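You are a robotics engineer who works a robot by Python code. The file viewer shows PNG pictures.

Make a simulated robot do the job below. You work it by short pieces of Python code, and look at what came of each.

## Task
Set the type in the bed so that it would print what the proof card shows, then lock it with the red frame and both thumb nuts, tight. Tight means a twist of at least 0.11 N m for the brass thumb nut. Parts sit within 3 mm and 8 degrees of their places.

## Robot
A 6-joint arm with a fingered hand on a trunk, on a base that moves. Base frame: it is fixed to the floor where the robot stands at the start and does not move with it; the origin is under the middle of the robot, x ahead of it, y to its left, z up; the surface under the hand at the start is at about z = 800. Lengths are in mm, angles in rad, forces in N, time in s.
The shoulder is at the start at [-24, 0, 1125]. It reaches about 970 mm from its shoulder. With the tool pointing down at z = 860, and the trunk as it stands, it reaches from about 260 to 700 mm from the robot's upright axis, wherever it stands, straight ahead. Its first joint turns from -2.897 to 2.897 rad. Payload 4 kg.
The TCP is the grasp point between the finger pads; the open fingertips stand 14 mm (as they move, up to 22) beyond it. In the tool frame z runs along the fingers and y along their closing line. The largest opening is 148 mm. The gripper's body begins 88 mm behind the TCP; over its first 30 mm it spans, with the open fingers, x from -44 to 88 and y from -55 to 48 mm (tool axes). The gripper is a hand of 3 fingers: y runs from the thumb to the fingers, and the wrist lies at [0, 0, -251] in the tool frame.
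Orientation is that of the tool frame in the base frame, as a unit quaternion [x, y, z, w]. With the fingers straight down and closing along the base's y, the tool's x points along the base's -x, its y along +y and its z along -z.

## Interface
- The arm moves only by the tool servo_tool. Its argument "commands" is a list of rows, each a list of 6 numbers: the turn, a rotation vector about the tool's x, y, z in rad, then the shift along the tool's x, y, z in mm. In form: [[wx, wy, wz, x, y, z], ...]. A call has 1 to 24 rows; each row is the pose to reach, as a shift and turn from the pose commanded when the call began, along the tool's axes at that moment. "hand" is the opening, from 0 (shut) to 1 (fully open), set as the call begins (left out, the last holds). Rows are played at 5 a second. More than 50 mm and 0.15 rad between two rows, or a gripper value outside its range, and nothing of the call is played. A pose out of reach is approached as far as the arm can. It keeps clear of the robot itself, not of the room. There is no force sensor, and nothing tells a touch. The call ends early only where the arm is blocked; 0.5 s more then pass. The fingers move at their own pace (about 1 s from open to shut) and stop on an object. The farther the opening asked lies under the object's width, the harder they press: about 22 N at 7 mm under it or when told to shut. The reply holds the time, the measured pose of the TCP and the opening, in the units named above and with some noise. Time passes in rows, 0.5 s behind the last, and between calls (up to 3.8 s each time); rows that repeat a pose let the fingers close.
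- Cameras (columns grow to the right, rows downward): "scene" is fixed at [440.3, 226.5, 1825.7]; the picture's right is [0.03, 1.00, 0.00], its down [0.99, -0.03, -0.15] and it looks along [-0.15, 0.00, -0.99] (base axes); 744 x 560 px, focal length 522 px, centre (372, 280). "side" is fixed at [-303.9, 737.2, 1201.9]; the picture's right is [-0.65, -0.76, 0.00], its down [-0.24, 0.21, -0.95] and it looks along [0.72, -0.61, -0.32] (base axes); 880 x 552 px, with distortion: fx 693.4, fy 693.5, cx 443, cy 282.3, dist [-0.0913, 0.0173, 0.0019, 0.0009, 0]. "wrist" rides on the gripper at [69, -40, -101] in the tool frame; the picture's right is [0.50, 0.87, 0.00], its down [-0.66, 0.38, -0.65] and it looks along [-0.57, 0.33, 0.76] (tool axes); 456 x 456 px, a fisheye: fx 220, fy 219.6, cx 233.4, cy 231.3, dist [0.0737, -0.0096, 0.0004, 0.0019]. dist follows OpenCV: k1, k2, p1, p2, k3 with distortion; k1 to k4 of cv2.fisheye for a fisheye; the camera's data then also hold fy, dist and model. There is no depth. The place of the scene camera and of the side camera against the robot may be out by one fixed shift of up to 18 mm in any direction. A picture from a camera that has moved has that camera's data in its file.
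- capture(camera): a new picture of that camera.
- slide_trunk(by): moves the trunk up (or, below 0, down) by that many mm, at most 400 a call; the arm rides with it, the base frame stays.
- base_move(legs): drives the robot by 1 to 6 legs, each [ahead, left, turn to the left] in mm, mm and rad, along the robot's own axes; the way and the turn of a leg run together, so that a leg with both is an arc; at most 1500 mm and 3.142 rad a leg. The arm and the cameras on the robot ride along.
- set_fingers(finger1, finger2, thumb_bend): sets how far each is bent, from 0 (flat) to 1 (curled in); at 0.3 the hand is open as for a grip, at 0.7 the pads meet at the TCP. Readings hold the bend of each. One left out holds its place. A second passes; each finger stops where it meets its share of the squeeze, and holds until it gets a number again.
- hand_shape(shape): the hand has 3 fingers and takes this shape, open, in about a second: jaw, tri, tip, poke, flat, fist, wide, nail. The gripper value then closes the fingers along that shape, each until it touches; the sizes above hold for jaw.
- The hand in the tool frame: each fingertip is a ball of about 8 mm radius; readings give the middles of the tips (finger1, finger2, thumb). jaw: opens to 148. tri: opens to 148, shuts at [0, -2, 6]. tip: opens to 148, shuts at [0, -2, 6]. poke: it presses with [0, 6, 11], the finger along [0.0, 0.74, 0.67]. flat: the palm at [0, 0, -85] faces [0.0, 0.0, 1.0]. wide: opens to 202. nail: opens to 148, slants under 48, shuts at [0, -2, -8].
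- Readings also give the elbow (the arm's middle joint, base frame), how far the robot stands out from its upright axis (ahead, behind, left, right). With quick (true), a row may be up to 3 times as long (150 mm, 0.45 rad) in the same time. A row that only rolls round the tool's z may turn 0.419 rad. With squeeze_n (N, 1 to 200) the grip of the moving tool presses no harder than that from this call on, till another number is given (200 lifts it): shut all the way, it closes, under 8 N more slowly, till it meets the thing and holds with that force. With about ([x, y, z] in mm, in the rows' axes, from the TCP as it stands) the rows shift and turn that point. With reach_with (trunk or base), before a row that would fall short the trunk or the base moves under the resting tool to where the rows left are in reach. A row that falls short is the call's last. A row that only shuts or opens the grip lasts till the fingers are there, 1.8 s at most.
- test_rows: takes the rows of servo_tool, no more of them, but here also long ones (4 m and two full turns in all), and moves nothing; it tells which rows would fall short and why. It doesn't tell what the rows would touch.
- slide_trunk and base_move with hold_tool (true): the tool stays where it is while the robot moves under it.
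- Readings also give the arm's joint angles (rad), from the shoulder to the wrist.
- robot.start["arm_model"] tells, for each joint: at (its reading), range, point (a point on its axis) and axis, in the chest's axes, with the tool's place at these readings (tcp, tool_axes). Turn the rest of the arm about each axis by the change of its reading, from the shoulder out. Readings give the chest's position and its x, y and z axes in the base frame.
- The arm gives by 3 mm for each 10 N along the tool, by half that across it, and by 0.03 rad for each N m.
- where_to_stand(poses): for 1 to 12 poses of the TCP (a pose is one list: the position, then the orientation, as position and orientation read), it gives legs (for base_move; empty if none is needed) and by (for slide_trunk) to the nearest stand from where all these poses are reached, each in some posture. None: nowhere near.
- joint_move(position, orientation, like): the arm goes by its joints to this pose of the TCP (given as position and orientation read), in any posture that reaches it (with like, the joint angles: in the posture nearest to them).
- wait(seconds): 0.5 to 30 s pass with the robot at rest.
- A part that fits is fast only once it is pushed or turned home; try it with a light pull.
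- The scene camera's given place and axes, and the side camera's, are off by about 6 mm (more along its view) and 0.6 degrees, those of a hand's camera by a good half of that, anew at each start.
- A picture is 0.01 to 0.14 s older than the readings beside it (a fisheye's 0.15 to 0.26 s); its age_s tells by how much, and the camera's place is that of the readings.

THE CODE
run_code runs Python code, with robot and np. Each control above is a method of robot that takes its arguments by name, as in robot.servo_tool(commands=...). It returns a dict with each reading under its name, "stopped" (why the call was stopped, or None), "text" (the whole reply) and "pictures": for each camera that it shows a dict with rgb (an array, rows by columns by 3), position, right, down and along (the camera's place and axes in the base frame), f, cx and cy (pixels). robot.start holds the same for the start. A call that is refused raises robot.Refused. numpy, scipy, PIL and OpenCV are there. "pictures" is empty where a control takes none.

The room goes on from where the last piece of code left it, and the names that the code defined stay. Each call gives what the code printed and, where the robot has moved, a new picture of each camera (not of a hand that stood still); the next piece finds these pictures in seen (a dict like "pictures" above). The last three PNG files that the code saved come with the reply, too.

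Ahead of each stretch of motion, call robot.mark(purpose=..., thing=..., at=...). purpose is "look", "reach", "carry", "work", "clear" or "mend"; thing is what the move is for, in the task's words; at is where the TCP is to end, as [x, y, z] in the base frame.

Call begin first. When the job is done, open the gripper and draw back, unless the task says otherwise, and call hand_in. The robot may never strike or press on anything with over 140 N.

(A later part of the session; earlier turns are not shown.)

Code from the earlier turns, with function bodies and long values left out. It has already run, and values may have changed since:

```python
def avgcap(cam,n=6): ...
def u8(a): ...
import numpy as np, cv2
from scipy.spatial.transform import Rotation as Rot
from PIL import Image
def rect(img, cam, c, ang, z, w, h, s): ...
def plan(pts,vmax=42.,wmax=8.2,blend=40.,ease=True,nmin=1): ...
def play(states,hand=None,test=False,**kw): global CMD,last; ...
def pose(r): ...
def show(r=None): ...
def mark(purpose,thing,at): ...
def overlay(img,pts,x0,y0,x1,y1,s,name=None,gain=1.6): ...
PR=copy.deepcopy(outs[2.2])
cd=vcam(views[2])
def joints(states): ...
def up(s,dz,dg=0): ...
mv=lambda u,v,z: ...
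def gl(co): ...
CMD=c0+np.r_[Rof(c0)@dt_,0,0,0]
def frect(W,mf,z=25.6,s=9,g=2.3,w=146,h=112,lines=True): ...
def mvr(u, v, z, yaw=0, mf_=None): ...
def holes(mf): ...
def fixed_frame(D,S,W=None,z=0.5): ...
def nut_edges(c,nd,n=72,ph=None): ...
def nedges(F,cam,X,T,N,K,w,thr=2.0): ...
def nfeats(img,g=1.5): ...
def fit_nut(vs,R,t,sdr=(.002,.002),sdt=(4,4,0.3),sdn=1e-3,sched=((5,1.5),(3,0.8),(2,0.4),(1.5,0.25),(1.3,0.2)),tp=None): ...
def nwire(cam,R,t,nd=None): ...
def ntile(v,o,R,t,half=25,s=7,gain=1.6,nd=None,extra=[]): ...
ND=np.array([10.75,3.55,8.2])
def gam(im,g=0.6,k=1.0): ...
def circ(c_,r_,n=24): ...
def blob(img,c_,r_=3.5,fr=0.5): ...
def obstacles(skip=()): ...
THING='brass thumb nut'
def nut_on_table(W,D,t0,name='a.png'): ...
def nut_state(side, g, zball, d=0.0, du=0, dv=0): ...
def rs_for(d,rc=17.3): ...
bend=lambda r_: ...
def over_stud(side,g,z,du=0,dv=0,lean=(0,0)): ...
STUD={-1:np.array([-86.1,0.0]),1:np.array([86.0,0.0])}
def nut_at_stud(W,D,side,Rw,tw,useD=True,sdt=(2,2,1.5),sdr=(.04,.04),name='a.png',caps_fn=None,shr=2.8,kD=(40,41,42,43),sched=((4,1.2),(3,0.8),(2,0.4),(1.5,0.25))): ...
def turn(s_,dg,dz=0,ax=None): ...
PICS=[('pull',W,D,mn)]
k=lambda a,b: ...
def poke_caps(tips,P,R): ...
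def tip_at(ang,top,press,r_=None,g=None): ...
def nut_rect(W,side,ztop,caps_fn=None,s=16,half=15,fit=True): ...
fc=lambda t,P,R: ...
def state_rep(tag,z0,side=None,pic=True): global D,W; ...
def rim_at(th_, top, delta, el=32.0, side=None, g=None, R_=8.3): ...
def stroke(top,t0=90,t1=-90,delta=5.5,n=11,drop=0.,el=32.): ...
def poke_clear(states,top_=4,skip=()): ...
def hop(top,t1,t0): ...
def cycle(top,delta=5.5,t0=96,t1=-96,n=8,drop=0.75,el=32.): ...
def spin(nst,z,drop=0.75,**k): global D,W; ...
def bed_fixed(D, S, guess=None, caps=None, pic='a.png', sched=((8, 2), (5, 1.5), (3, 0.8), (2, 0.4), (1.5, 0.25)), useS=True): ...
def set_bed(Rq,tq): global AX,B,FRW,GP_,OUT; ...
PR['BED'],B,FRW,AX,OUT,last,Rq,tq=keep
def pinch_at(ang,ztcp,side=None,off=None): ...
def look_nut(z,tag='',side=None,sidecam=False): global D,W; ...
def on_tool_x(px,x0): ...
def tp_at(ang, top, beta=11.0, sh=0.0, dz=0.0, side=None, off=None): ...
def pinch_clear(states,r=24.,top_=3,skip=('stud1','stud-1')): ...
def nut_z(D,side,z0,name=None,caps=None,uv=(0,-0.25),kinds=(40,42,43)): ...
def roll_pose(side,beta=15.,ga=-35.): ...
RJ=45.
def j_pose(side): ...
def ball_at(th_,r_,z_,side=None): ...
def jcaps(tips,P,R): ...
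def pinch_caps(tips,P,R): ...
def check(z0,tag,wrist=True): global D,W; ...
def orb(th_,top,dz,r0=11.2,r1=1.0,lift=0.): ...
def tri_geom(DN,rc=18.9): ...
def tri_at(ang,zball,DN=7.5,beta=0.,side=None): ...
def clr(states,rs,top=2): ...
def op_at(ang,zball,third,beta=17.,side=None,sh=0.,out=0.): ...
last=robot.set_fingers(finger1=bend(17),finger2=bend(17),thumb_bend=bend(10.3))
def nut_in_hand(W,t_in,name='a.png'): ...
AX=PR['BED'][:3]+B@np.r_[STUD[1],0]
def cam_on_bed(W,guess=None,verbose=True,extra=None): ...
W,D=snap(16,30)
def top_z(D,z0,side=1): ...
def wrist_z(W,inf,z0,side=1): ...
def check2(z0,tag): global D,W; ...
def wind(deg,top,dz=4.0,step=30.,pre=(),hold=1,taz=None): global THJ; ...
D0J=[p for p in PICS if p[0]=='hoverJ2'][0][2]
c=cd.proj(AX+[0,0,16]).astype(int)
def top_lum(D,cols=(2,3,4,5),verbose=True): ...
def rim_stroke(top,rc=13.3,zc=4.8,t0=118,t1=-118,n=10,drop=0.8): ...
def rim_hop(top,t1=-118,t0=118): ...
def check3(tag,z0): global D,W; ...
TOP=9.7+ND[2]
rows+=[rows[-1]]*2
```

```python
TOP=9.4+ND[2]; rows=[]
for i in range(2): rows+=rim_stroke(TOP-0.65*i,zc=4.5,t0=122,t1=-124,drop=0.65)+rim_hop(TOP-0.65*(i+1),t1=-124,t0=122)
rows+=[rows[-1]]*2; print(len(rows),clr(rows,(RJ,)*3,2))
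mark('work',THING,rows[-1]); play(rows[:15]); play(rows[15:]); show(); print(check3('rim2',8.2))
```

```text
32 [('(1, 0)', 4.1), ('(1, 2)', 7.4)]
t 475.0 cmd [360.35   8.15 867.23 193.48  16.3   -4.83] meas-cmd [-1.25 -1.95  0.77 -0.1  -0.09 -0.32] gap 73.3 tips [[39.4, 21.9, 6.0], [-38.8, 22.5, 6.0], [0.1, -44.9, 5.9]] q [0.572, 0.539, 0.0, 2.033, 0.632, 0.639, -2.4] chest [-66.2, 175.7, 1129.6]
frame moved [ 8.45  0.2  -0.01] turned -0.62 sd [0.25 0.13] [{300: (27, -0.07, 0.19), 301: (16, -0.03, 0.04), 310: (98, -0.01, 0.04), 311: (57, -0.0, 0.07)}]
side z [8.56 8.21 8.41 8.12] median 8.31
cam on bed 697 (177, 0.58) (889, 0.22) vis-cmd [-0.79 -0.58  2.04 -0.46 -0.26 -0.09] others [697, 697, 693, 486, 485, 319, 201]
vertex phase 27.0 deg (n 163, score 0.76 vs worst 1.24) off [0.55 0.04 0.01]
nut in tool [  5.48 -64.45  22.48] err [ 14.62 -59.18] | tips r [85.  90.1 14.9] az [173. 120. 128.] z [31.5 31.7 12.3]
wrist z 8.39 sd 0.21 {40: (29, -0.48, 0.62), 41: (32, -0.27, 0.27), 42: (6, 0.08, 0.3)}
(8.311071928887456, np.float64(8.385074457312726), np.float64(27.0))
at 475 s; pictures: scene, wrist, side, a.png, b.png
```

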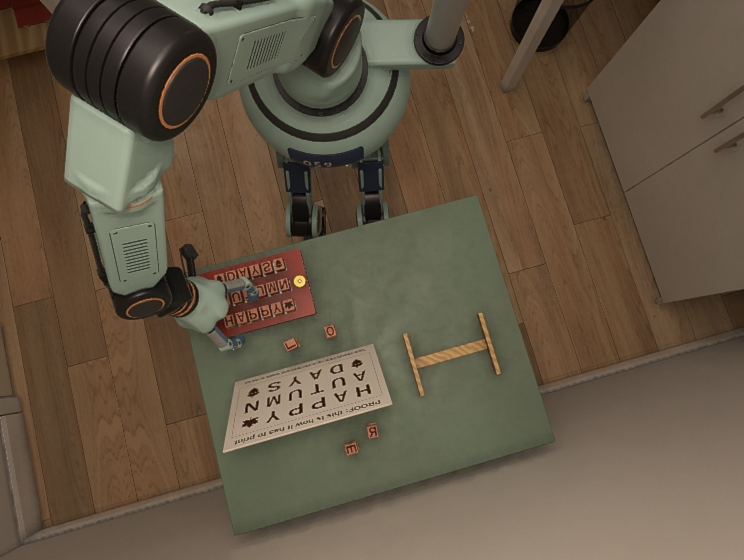

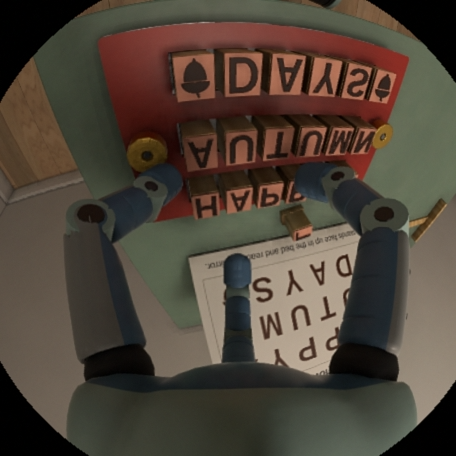

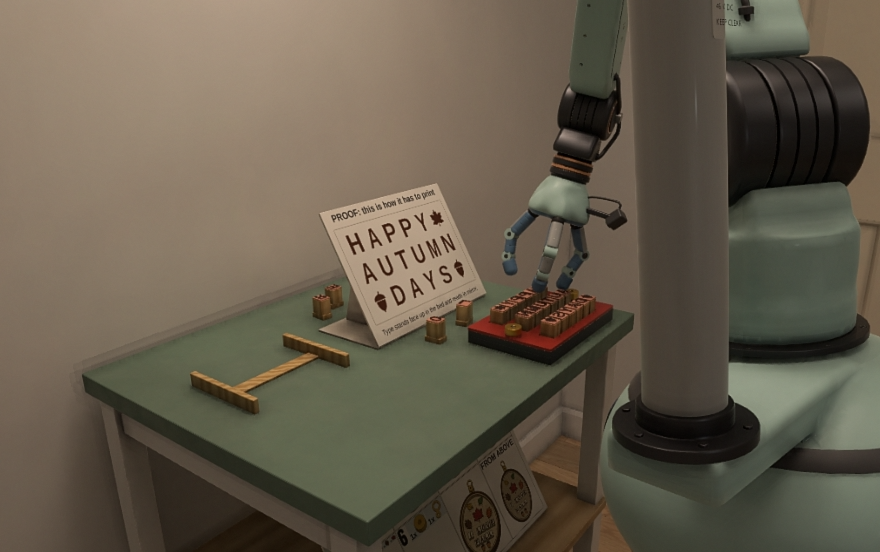

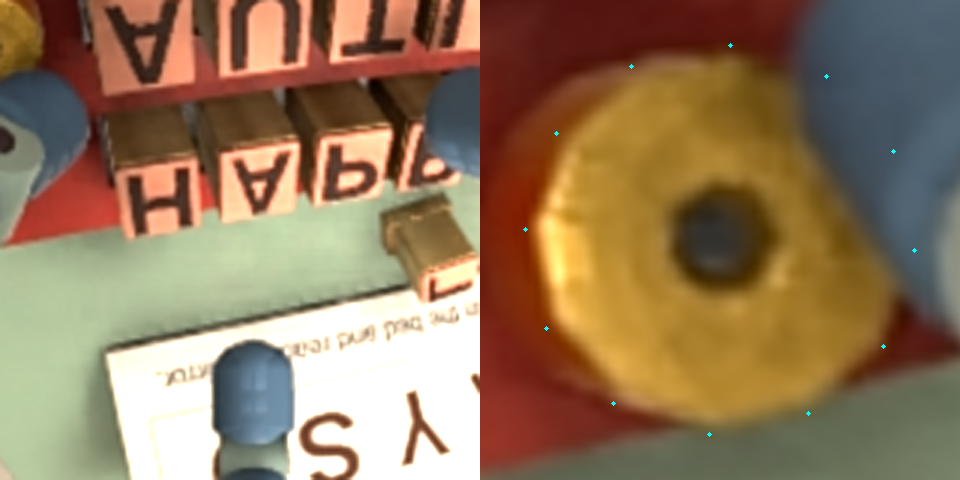

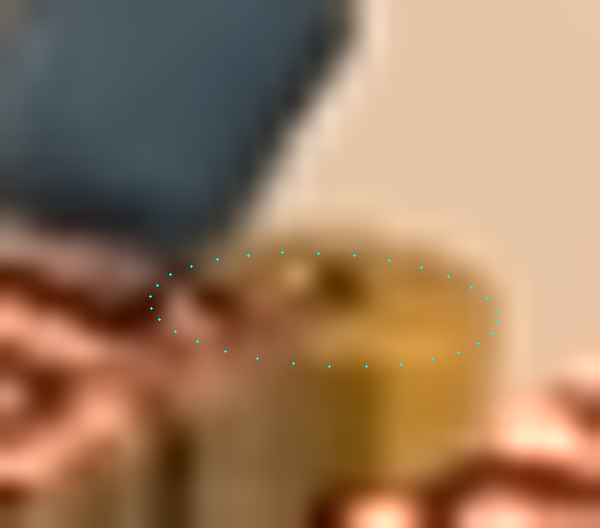

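```python
TOP=8.2+ND[2]; rows=rim_stroke(TOP,zc=4.5,t0=122,t1=-124,drop=0.62)+rim_hop(TOP-0.62,t1=-124,t0=122); rows+=[rows[-1]]*2
mark('work',THING,rows[-1]); play(rows); show(); print(check3('rim3',7.6))
```

```text
t 478.5 cmd [360.35   8.15 866.71 193.48  16.3   -4.83] meas-cmd [-1.85 -2.05  1.19 -0.1  -0.09 -0.32] gap 73.5 tips [[39.4, 21.9, 6.0], [-38.8, 22.5, 6.0], [-0.2, -44.1, 5.7]] q [0.571, 0.541, 0.0, 2.032, 0.632, 0.637, -2.396] chest [-66.4, 175.6, 1129.6]
frame moved [ 8.44  0.21 -0.01] turned -0.61 sd [0.25 0.13] [{300: (27, -0.07, 0.19), 301: (18, -0.04, 0.05), 310: (98, -0.01, 0.04), 311: (58, -0.01, 0.07)}]
side z [8.01 8.04 7.71 7.71] median 7.86
cam on bed 717 (175, 0.48) (886, 0.22) vis-cmd [-0.42  0.29  1.43 -0.4  -0.28  0.03] others [717, 715, 713, 707, 528, 279, 249]
vertex phase 27.5 deg (n 162, score 0.69 vs worst 1.12) off [0.55 0.01 0.01]
nut in tool [  5.61 -65.19  21.77] err [ 14.75 -59.92] | tips r [85.8 91.  16.6] az [173. 120. 129.] z [31.  31.1 12.3]
wrist z 7.80 sd 0.20 {40: (30, -0.49, 0.58), 41: (32, -0.25, 0.25), 42: (4, 1.04, 1.04)}
(7.862204199779402, np.float64(7.798463404007862), np.float64(27.5))
at 479 s; pictures: scene, wrist, side, a.png, b.png
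```

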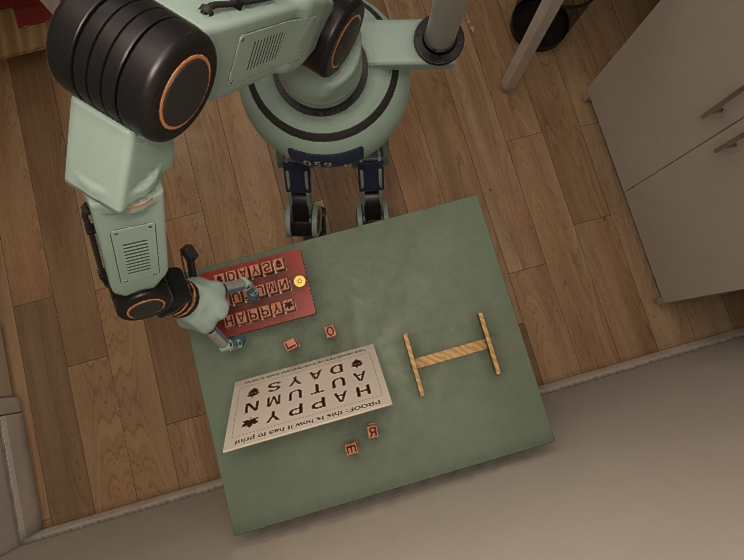

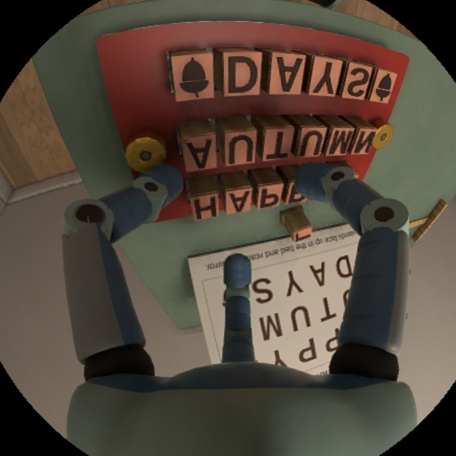

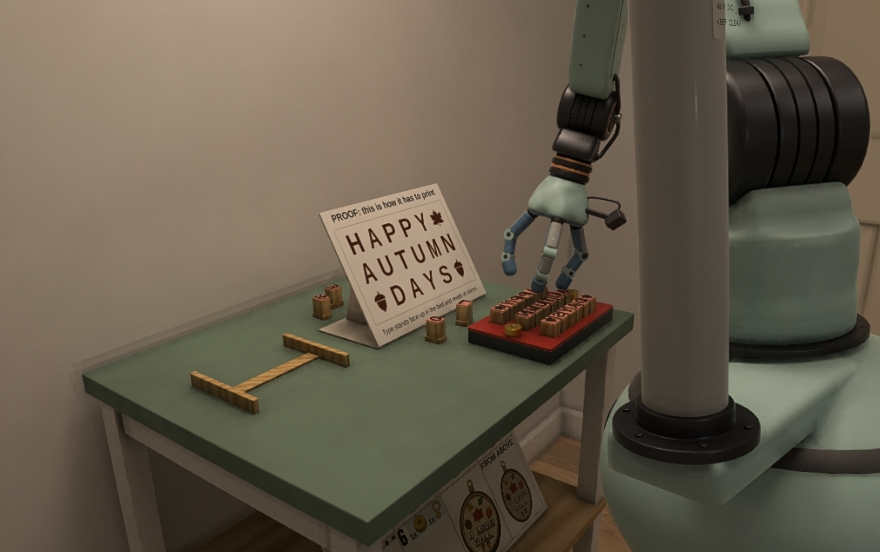

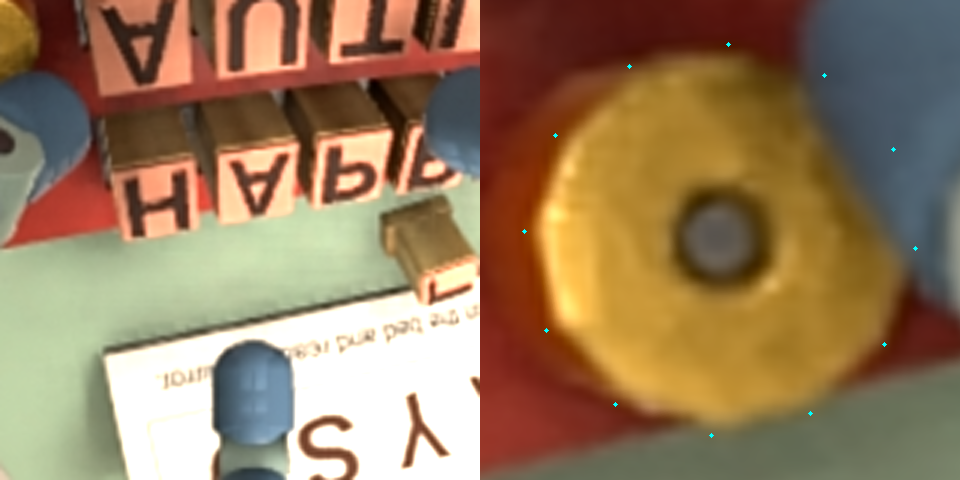

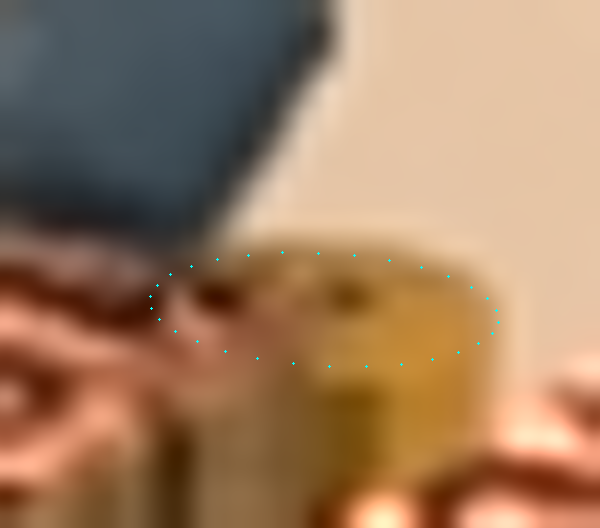

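```python
TOP=7.7+ND[2]; rows=rim_stroke(TOP,zc=4.5,t0=122,t1=-124,drop=0.55)+rim_hop(TOP-0.55,t1=-124,t0=122); rows+=[rows[-1]]*2
mark('work',THING,rows[-1]); play(rows); show(); print(check3('rim4',7.2))
```

```text
t 482.0 cmd [360.35   8.15 866.28 193.48  16.3   -4.83] meas-cmd [ 1.15 -4.45  1.22 -0.1  -0.07 -0.21] gap 73.4 tips [[39.4, 21.9, 6.0], [-38.8, 22.5, 6.0], [-0.1, -45.2, 5.1]] q [0.572, 0.543, 0.0, 2.028, 0.63, 0.639, -2.398] chest [-66.3, 175.7, 1129.6]
frame moved [ 8.47 -0.06 -0.01] turned -0.78 sd [0.25 0.13] [{300: (27, -0.06, 0.2), 301: (18, -0.04, 0.06), 310: (98, -0.01, 0.04), 311: (58, 0.0, 0.07)}]
side z [7.32 6.88 7.02 7.29] median 7.16
cam on bed 734 (173, 0.56) (897, 0.22) vis-cmd [-0.12 -1.28  1.27 -0.29 -0.2   0.05] others [734, 734, 732, 674, 486, 295, 205]
vertex phase 9.5 deg (n 158, score 0.55 vs worst 1.15) off [ 0.5  -0.16  0.  ]
nut in tool [  6.64 -63.83  21.92] err [ 15.77 -58.56] | tips r [84.1 90.3 14.6] az [173. 119. 122.] z [30.9 30.9 12.3]
wrist z 7.00 sd 0.21 {40: (30, -0.47, 0.55), 41: (31, -0.26, 0.31)}
(7.15743288630213, np.float64(7.0027281454092645), np.float64(9.5))
at 482 s; pictures: scene, wrist, side, a.png, b.png
```

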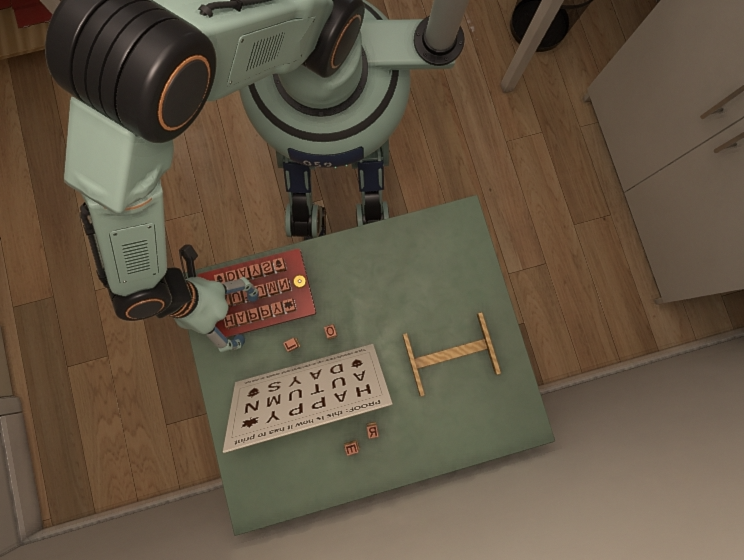

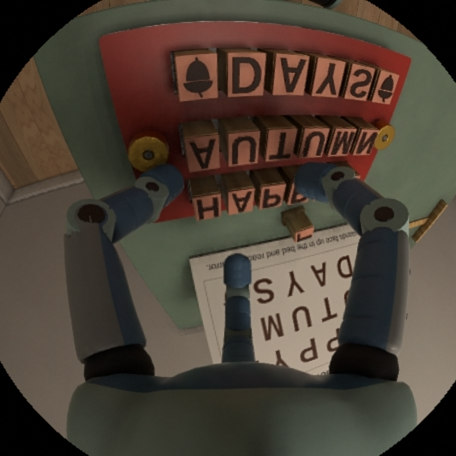

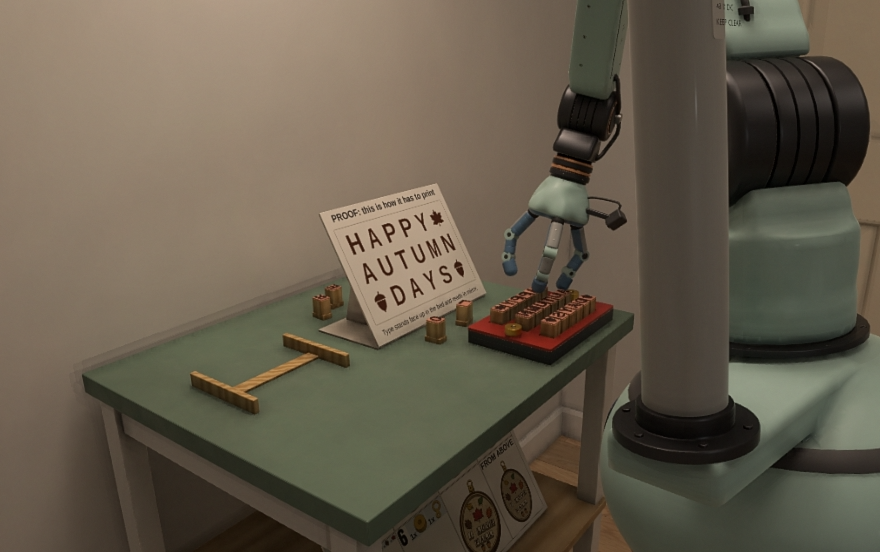

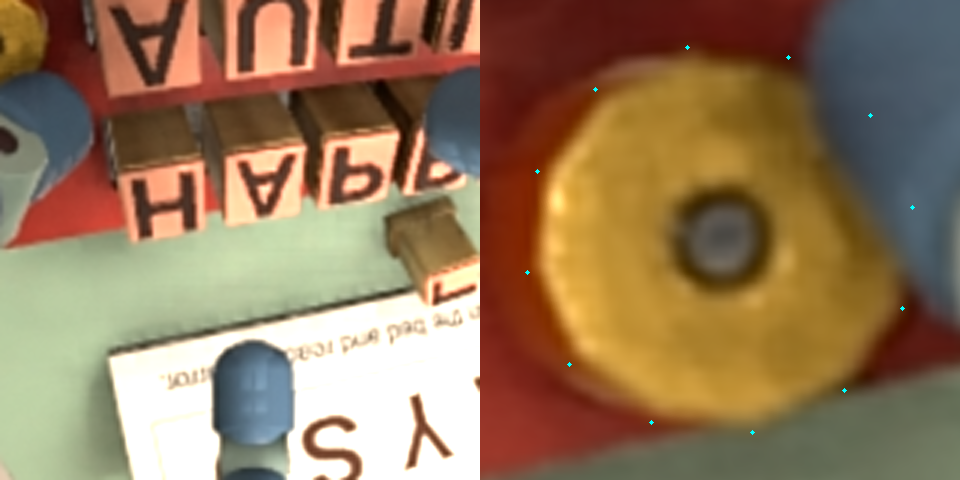

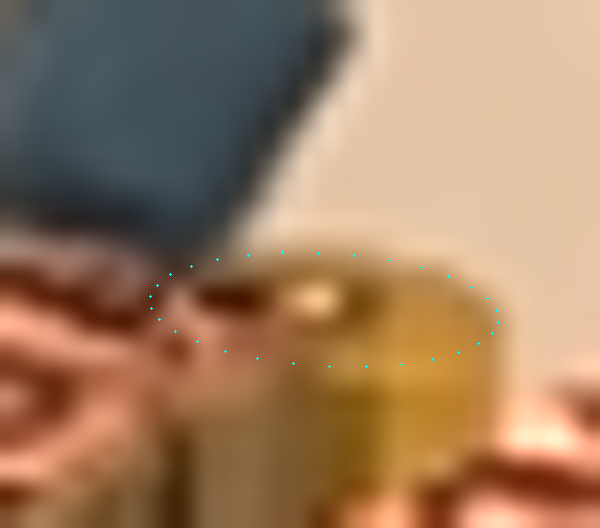

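```python
Rq,tq=bed_fixed(D,None,FRW,caps=jcaps(last['fingertips'],*pose(last)),pic=None,useS=False,sched=((3,1),(3,1),(3,0.8),(2,0.4),(1.5,0.25))); set_bed(Rq,tq)
AOFF=np.array([-0.2,-0.8,1.5]); ZB=14.0; A0=28
h_=op_at(A0,ZB+22,0,out=2); rows=list(plan([CMD,up(CMD+(h_-CMD)*0.4,7),h_],vmax=14,wmax=6,blend=20))
print(len(rows),clr(rows,(45,)*3,3),joints(rows)); 
for a_ in(A0,10,-10,-28): print(a_,clr([op_at(a_,ZB,0,out=2)],(68,19,19),3),clr([op_at(a_,ZB,0,out=2)],(68,27,27),2),joints([op_at(a_,ZB,0,out=2)]))
mark('reach',THING,op_at(A0,ZB,0,out=2)); play(rows,squeeze_n=16)
last=robot.set_fingers(finger1=bend(68),finger2=bend(26),thumb_bend=bend(26)); show(); ph,it,inf=look_nut(7.1,'hoverP2')
```

```text
frame moved [ 8.47 -0.06 -0.01] turned -0.78 sd [0.25 0.13] [{300: (27, -0.06, 0.2), 301: (18, -0.04, 0.06), 310: (98, -0.01, 0.04), 311: (58, 0.0, 0.07)}]
bed [317.79  40.36 820.94  13.28] AX [337.56 -43.34 820.94] check 9.725445535294293e-05
6 [('(0, 0)', 5.8), ('(1, 0)', 8.7), ('(1, 2)', 16.0)] j4 1.84..2.01 j5 0.20..0.57 j6 0.66..0.86 j7 -2.33..-1.97 err 0.0
28 [('bed', 2.0), ('(2, 2)', 3.1), ('(2, 1)', 3.7)] [('bed', 0.8), ('(2, 2)', 3.1)] j4 1.83..1.83 j5 0.21..0.21 j6 0.82..0.82 j7 -1.98..-1.98 err 0.0
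10 [('bed', 2.0), ('(1, 2)', 3.3), ('(1, 1)', 7.9)] [('bed', 0.8), ('(1, 2)', 3.3)] j4 1.87..1.87 j5 0.33..0.33 j6 0.79..0.79 j7 -1.81..-1.81 err 0.0
-10 [('bed', 2.0), ('(1, 2)', 3.3), ('(1, 1)', 7.9)] [('bed', 0.8), ('(1, 2)', 3.3)] j4 1.92..1.92 j5 0.47..0.47 j6 0.72..0.72 j7 -1.62..-1.62 err 0.0
-28 [('bed', 2.0), ('(0, 2)', 3.1), ('(0, 1)', 3.7)] [('bed', 0.8), ('(0, 2)', 3.1)] j4 1.99..1.99 j5 0.61..0.61 j6 0.65..0.65 j7 -1.47..-1.47 err 0.0
t 484.8 cmd [333.39 -37.56 864.35 191.28  12.77  11.22] meas-cmd [-1.19 -1.84  0.25 -0.27  0.26 -0.21] gap 70.3 tips [[58.8, 33.7, 5.4], [-23.5, 13.7, 6.2], [-0.7, -27.0, 6.0]] q [0.579, 0.628, 0.0, 1.84, 0.206, 0.86, -1.986] chest [-66.2, 175.7, 1129.6]
cam on bed 649 (33, 1.1) (894, 0.23) vis-cmd [-1.22 -0.09  1.06 -0.56  0.39 -0.29] others [649, 645, 643, 643, 441, 346, 185]
vertex phase 9.0 deg (n 146, score 0.09 vs worst 0.86) off [ 0.12 -0.05 -0.01]
nut in tool [-16.1   -9.21  33.39] err [-6.97 -3.94] | tips r [74.3 23.6 23.6] az [208. 110. -53.] z [42.9 18.4 18.2]
at 485 s; pictures: scene, wrist, side, a.png
```

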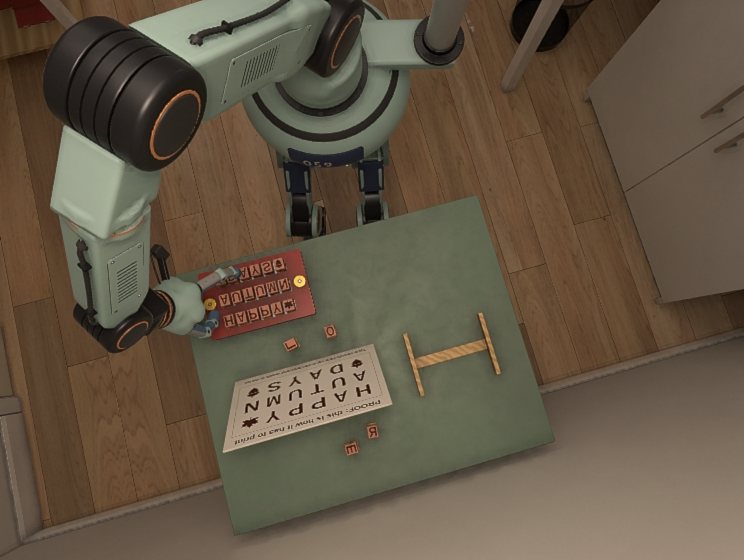

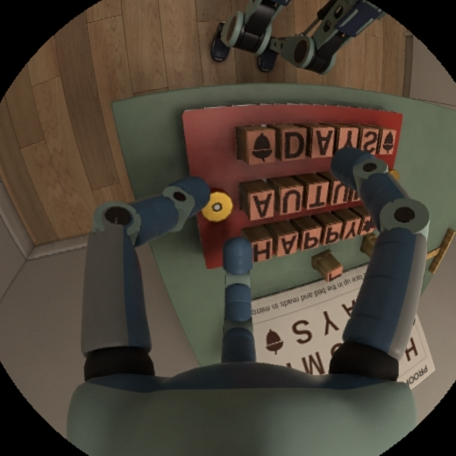

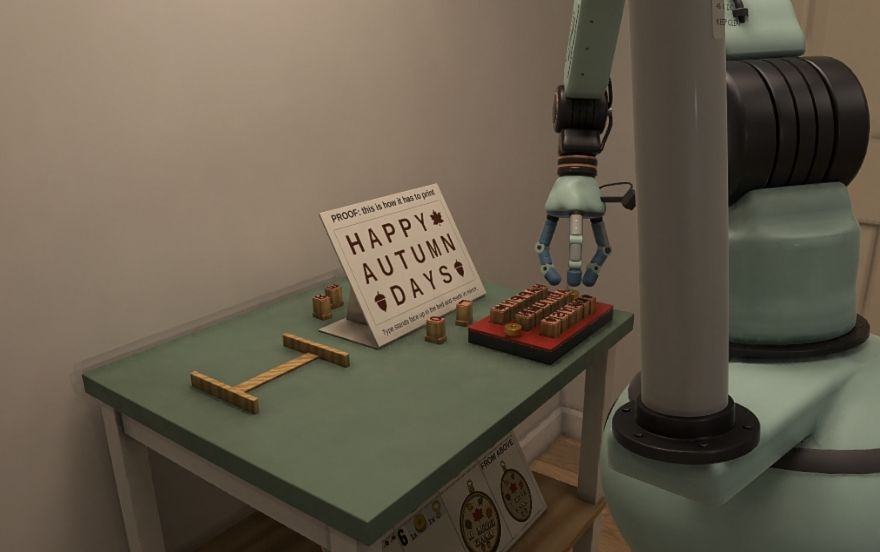

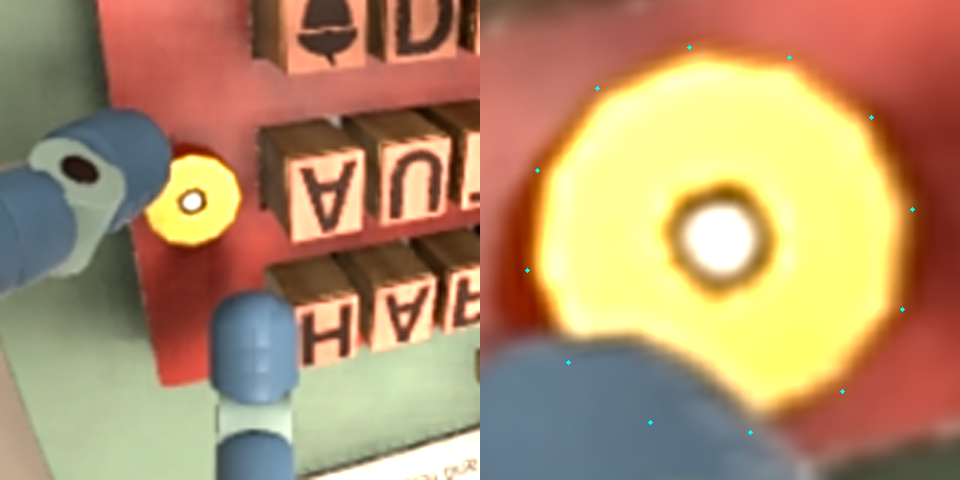

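```python
ZB=14.4; rows=[op_at(A0,ZB+d_,0,out=2) for d_ in(16,9,3.5,0.6,0)]; play(rows); show()
mark('work',THING,op_at(8,ZB-0.7,0,out=2))
last=robot.set_fingers(finger2=bend(17.5),thumb_bend=bend(17.5)); show(); ph,it,inf=look_nut(7.1,'closed2')
rows=[op_at(a_,ZB-0.7,0,out=2) for a_ in(26,22,17,12,8,8,8)]; play(rows); show(); ph,it,inf=look_nut(7.1,'tw2a')
```

```text
t 486.3 cmd [333.39 -37.56 842.75 191.28  12.77  11.22] meas-cmd [-0.19 -3.24  0.75 -0.27  0.26 -0.21] gap 70.7 tips [[60.1, 34.6, 5.9], [-23.5, 13.7, 6.2], [-0.7, -27.0, 6.0]] q [0.578, 0.675, 0.0, 1.831, 0.213, 0.824, -1.995] chest [-66.2, 175.7, 1129.6]
t 488.0 cmd [333.39 -37.56 842.75 191.28  12.77  11.22] meas-cmd [-1.59 -2.14  0.15 -0.27  0.28 -0.1 ] gap 66.0 tips [[60.1, 34.6, 5.9], [-16.5, 9.1, 5.5], [-0.8, -19.5, 4.9]] q [0.578, 0.675, 0.0, 1.831, 0.213, 0.824, -1.995] chest [-65.9, 175.6, 1129.6]
cam on bed 615 (15, 1.13) (784, 0.2) vis-cmd [-0.38 -1.48  0.97 -0.6   0.47 -0.43] others [615, 614, 614, 614, 613, 453, 151]
vertex phase 11.0 deg (n 114, score 0.21 vs worst 0.99) off [ 0.06 -0.04 -0.  ]
nut in tool [-9.41 -4.89 13.16] err [-0.27  0.39] | tips r [74.3 15.7 17.2] az [208. 112. -55.] z [21.2 -1.5 -1.4]
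t 489.9 cmd [335.35 -36.37 842.05 171.28  15.84   6.17] meas-cmd [-2.35 -0.83  0.45 -0.13  0.15 -0.23] gap 64.8 tips [[60.1, 34.6, 5.9], [-17.1, 11.2, 5.8], [0.1, -18.1, 5.4]] q [0.618, 0.661, 0.0, 1.871, 0.344, 0.782, -1.798] chest [-66.4, 175.6, 1129.6]
cam on bed 672 (66, 0.77) (853, 0.24) vis-cmd [-2.12 -0.8   2.53 -0.57 -0.11 -0.14] others [672, 671, 671, 669, 246, 170, 72]
vertex phase 27.5 deg (n 120, score 0.54 vs worst 1.04) off [0.58 0.19 0.  ]
nut in tool [-11.7   -4.45  13.53] err [-2.56  0.82] | tips r [76.  16.3 17.7] az [189. 100. -85.] z [21.8 -0.9 -0.4]
at 490 s; pictures: scene, wrist, side, a.png
```

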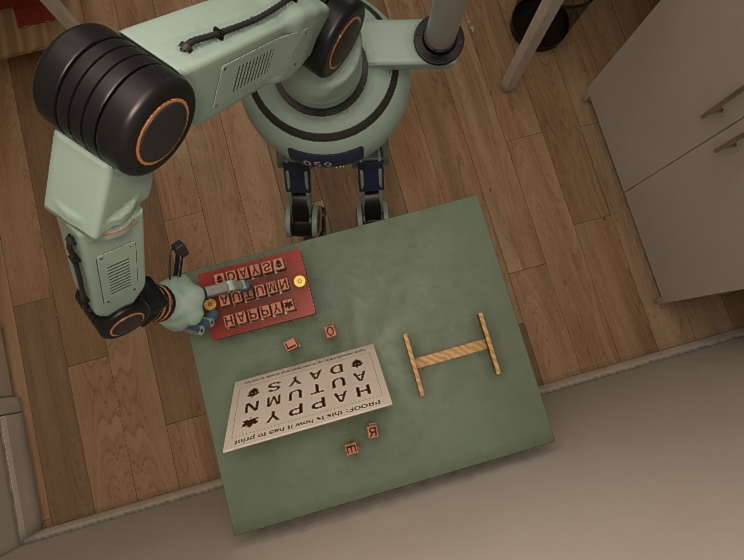

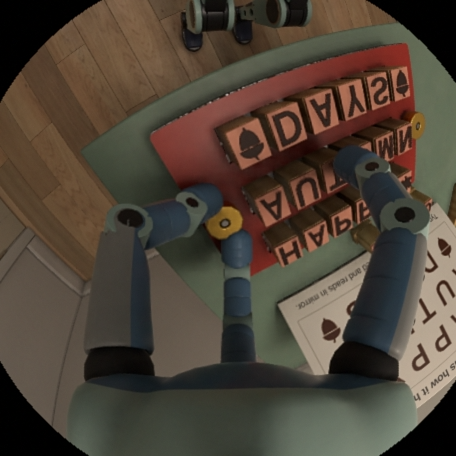

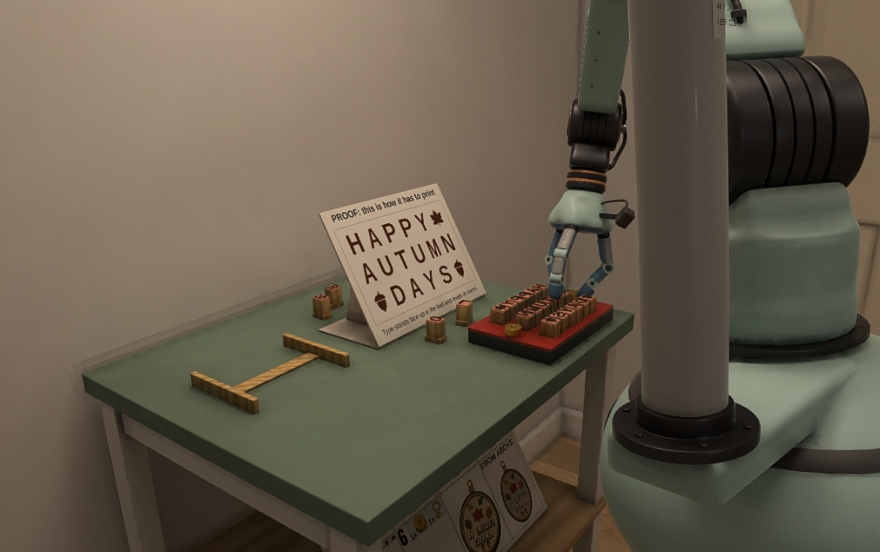

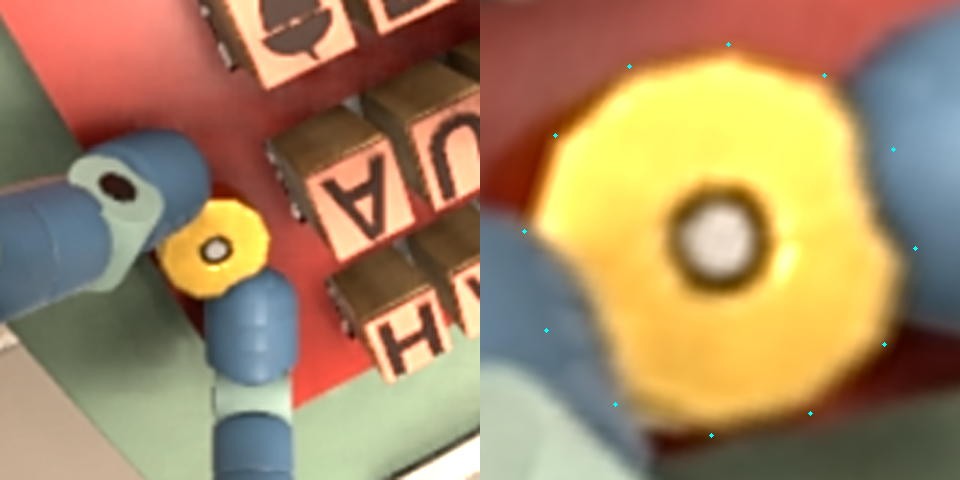

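```python
rows=[op_at(a_,ZB-0.7,0,out=2) for a_ in(4,-1,-5,-8,-8,-8)]; mark('work',THING,rows[-1]); play(rows); show(); ph,it,inf=look_nut(7.05,'tw2b')
```

```text
t 491.2 cmd [337.15 -35.95 842.05 155.28  16.93   1.57] meas-cmd [-2.15 -2.25  0.45 -0.02 -0.2  -0.26] gap 65.4 tips [[60.1, 34.6, 5.9], [-15.0, 11.4, 6.9], [0.1, -18.1, 5.4]] q [0.646, 0.646, 0.0, 1.918, 0.457, 0.726, -1.649] chest [-66.1, 175.6, 1129.6]
cam on bed 720 (50, 0.76) (940, 0.21) vis-cmd [-1.81 -1.15  2.3  -0.4  -0.34 -0.15] others [720, 719, 719, 719, 715, 493, 290]
vertex phase 24.5 deg (n 118, score 0.52 vs worst 1.05) off [ 0.58 -0.02  0.  ]
nut in tool [-10.72  -4.18  13.68] err [-1.58  1.1 ] | tips r [75.1 15.8 17.5] az [173.  89. -98.] z [21.4 -1.5 -0.6]
at 491 s; pictures: scene, wrist, side, a.png
```

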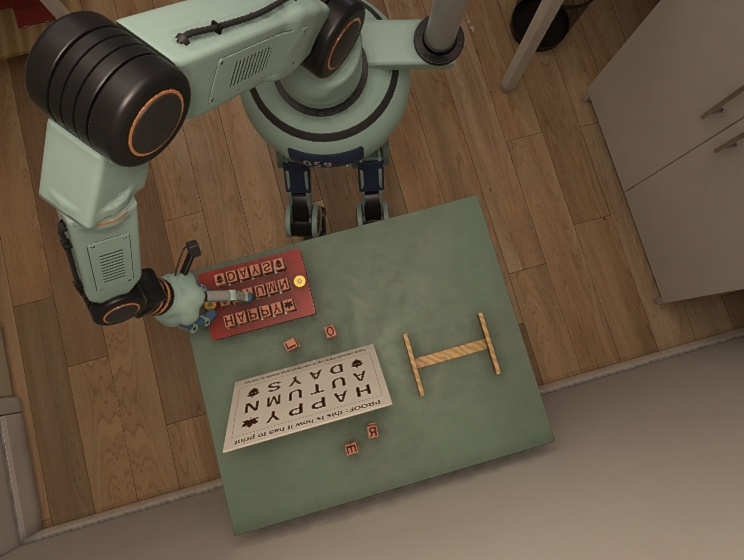

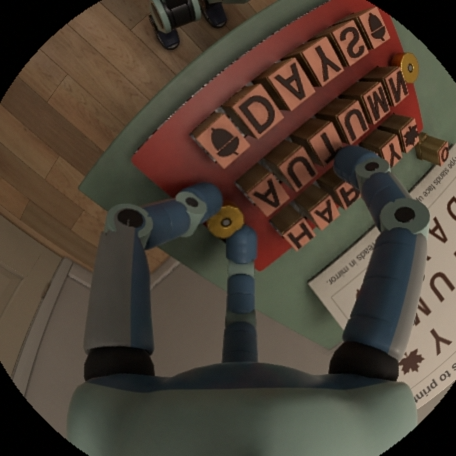

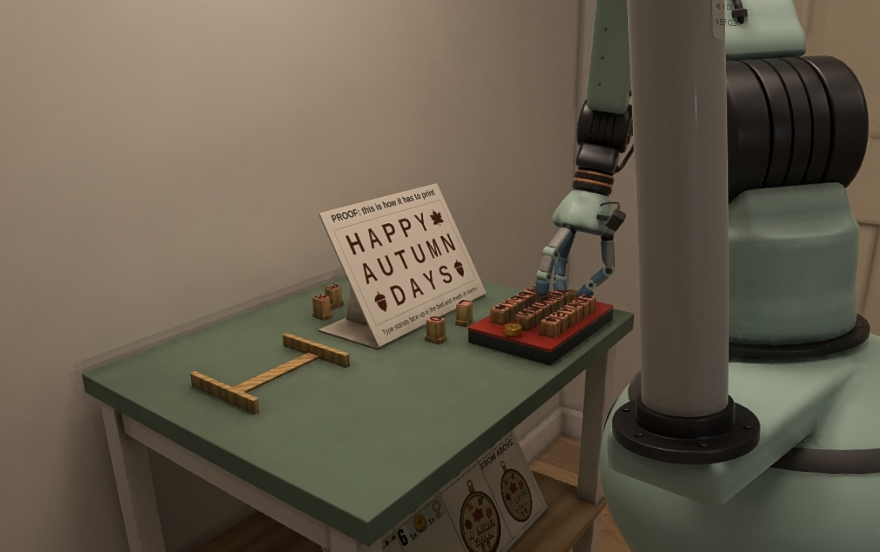

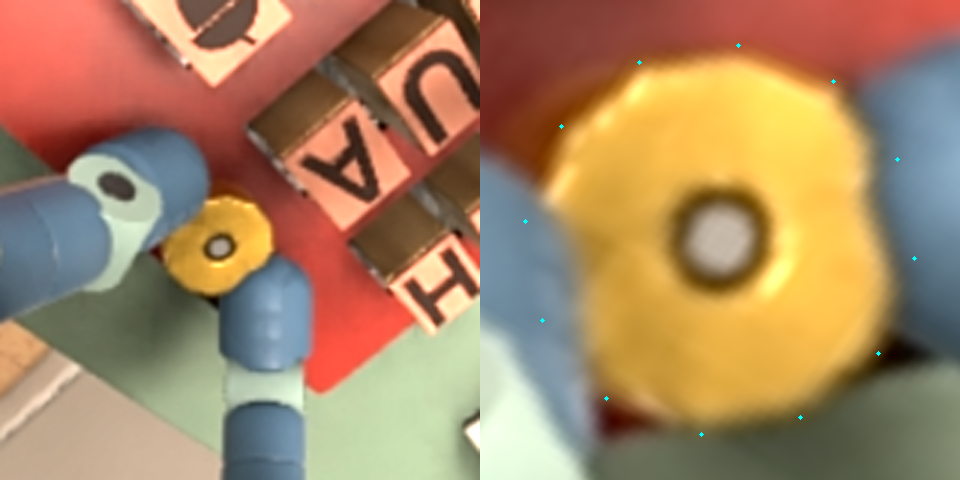

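```python
last=robot.set_fingers(finger2=bend(15),thumb_bend=bend(15)); show(); ph,it,inf=look_nut(7.05,'deep2')
rows=[op_at(a_,ZB-0.7,0,out=2) for a_ in(-11,-15,-19,-23,-26,-26,-26)]; mark('work',THING,rows[-1]); play(rows,squeeze_n=20); show(); print(check3('tw2c',7.05))
```

```text
t 492.6 cmd [337.15 -35.95 842.05 155.28  16.93   1.57] meas-cmd [-1.65 -1.95  0.15  0.08 -0.19 -0.24] gap 65.6 tips [[60.1, 34.6, 5.9], [-14.0, 10.3, 7.4], [0.1, -18.1, 5.4]] q [0.646, 0.646, 0.0, 1.918, 0.457, 0.726, -1.649] chest [-65.8, 175.7, 1129.6]
cam on bed 727 (50, 0.78) (942, 0.23) vis-cmd [-2.27 -0.93  3.16 -0.52 -0.37 -0.19] others [727, 726, 725, 725, 286, 172, 137]
vertex phase 13.5 deg (n 101, score 0.38 vs worst 1.00) off [0.54 0.02 0.  ]
nut in tool [-11.35  -3.98  14.44] err [-2.21  1.3 ] | tips r [75.4 13.9 18. ] az [173.  92. -99.] z [22.2 -1.1  0.3]
t 494.2 cmd [339.21 -36.08 842.05 137.28  16.58  -3.74] meas-cmd [-2.31 -1.42  2.15  0.06 -0.26 -0.27] gap 63.3 tips [[60.1, 34.6, 5.9], [-17.1, 10.3, 6.9], [-0.1, -16.0, 6.6]] q [0.672, 0.62, 0.0, 1.983, 0.599, 0.653, -1.494] chest [-66.7, 175.9, 1129.6]
frame moved [ 8.41 -0.08 -0.01] turned -0.77 sd [0.25 0.13] [{300: (27, -0.06, 0.21), 301: (16, -0.08, 0.09), 310: (98, -0.01, 0.04), 311: (57, -0.01, 0.07)}]
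side z [7.23 7.11 7.32 8.82] median 7.27
cam on bed 756 (88, 0.37) (936, 0.23) vis-cmd [-2.73 -0.17  2.83 -0.4  -0.09  0.13] others [756, 753, 751, 751, 750, 461, 299]
vertex phase 23.0 deg (n 113, score 0.36 vs worst 0.98) off [ 0.34 -0.26 -0.  ]
nut in tool [-11.44  -3.56  14.09] err [-2.3   1.72] | tips r [75.2 14.9 16.5] az [156.  63. 239.] z [22.2 -1.8 -0.9]
wrist z 6.87 sd 0.25 {40: (22, -0.04, 0.24), 41: (19, -0.14, 0.34), 42: (5, 0.13, 0.13)}
(7.274510299460584, np.float64(6.8692427629988515), np.float64(23.0))
at 494 s; pictures: scene, wrist, side, a.png, b.png
```

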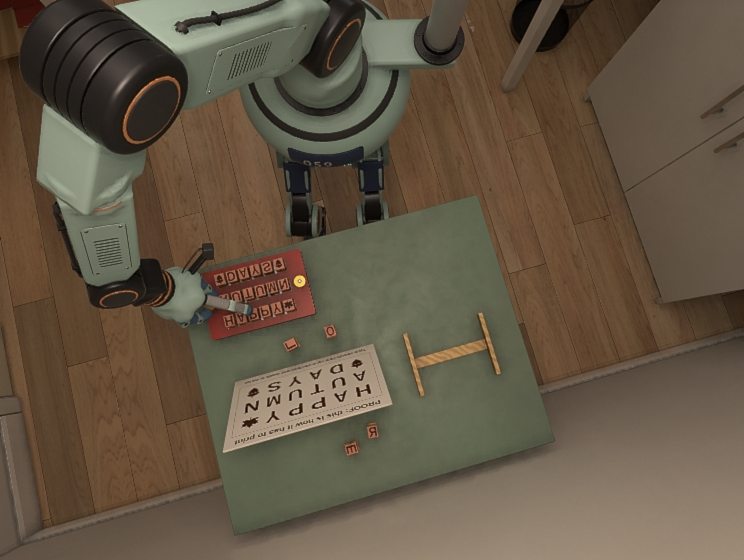

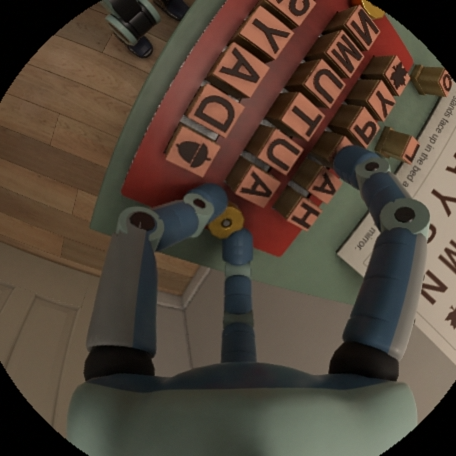

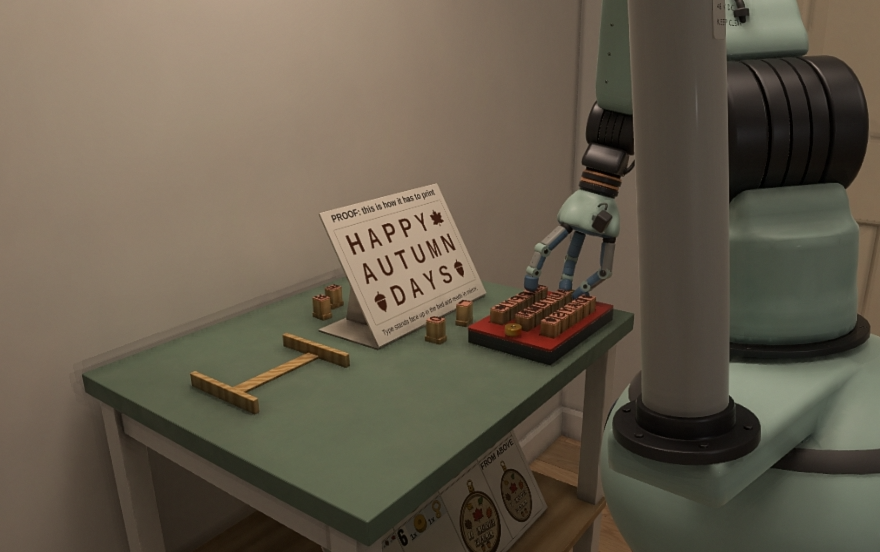

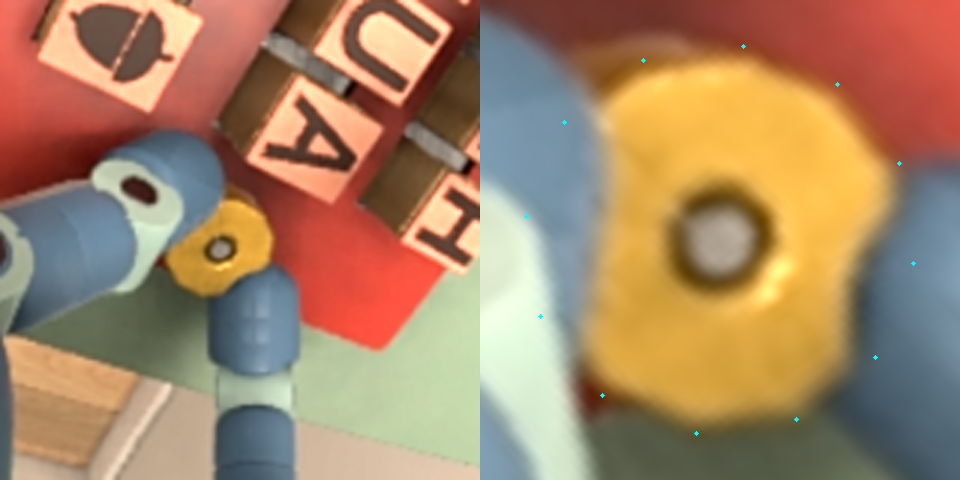

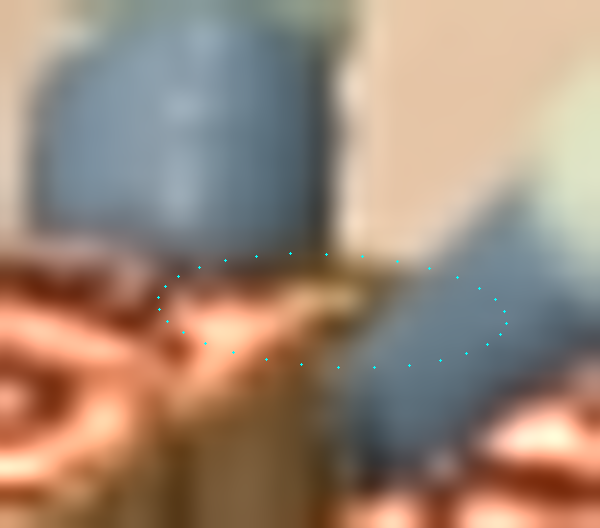

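```python
def tile_nut(p,s=14,half=13.5):
    inf=p[6]; im=rect(p[1]['rgb'],inf['cam'],inf['tn'],0,inf['tn'][2]+ND[2],2*half,2*half,s); Y=im@[.45,.45,.1]
    yy,xx=np.mgrid[:im.shape[0],:im.shape[1]]; rr=np.hypot(xx/s-half,yy/s-half); m=((rr<10)&(rr>4.3)&(im[...,0]>1.6*im[...,2])).astype(np.float32)
    lo=cv2.GaussianBlur((Y*m).astype(np.float32),(0,0),1.6*s)/(cv2.GaussianBlur(m,(0,0),1.6*s)+1e-4); hp=u8(np.clip(128+(Y/(lo+1)-1)*1500*m,0,255))
    a=u8(np.clip(im*200/np.median(im[m>0][:,0]),0,255)).copy(); cv2.putText(a,'%s %.1f'%(p[0],p[5]),(5,20),0,0.6,(255,255,255),2)
    for a1 in np.radians(p[5]+30*np.arange(12)): cv2.circle(a,(int((half+12.2*np.cos(a1))*s),int((half-12.2*np.sin(a1))*s)),2,(0,255,255),-1)
    return np.vstack([a,np.dstack([hp]*3)])
ps=[p for p in PICS if p[0] in('closed2','tw2a','tw2b','deep2','tw2c')]
Image.fromarray(np.hstack([tile_nut(p) for p in ps])).save('a.png')
```

```text
at 494 s; pictures: a.png
```

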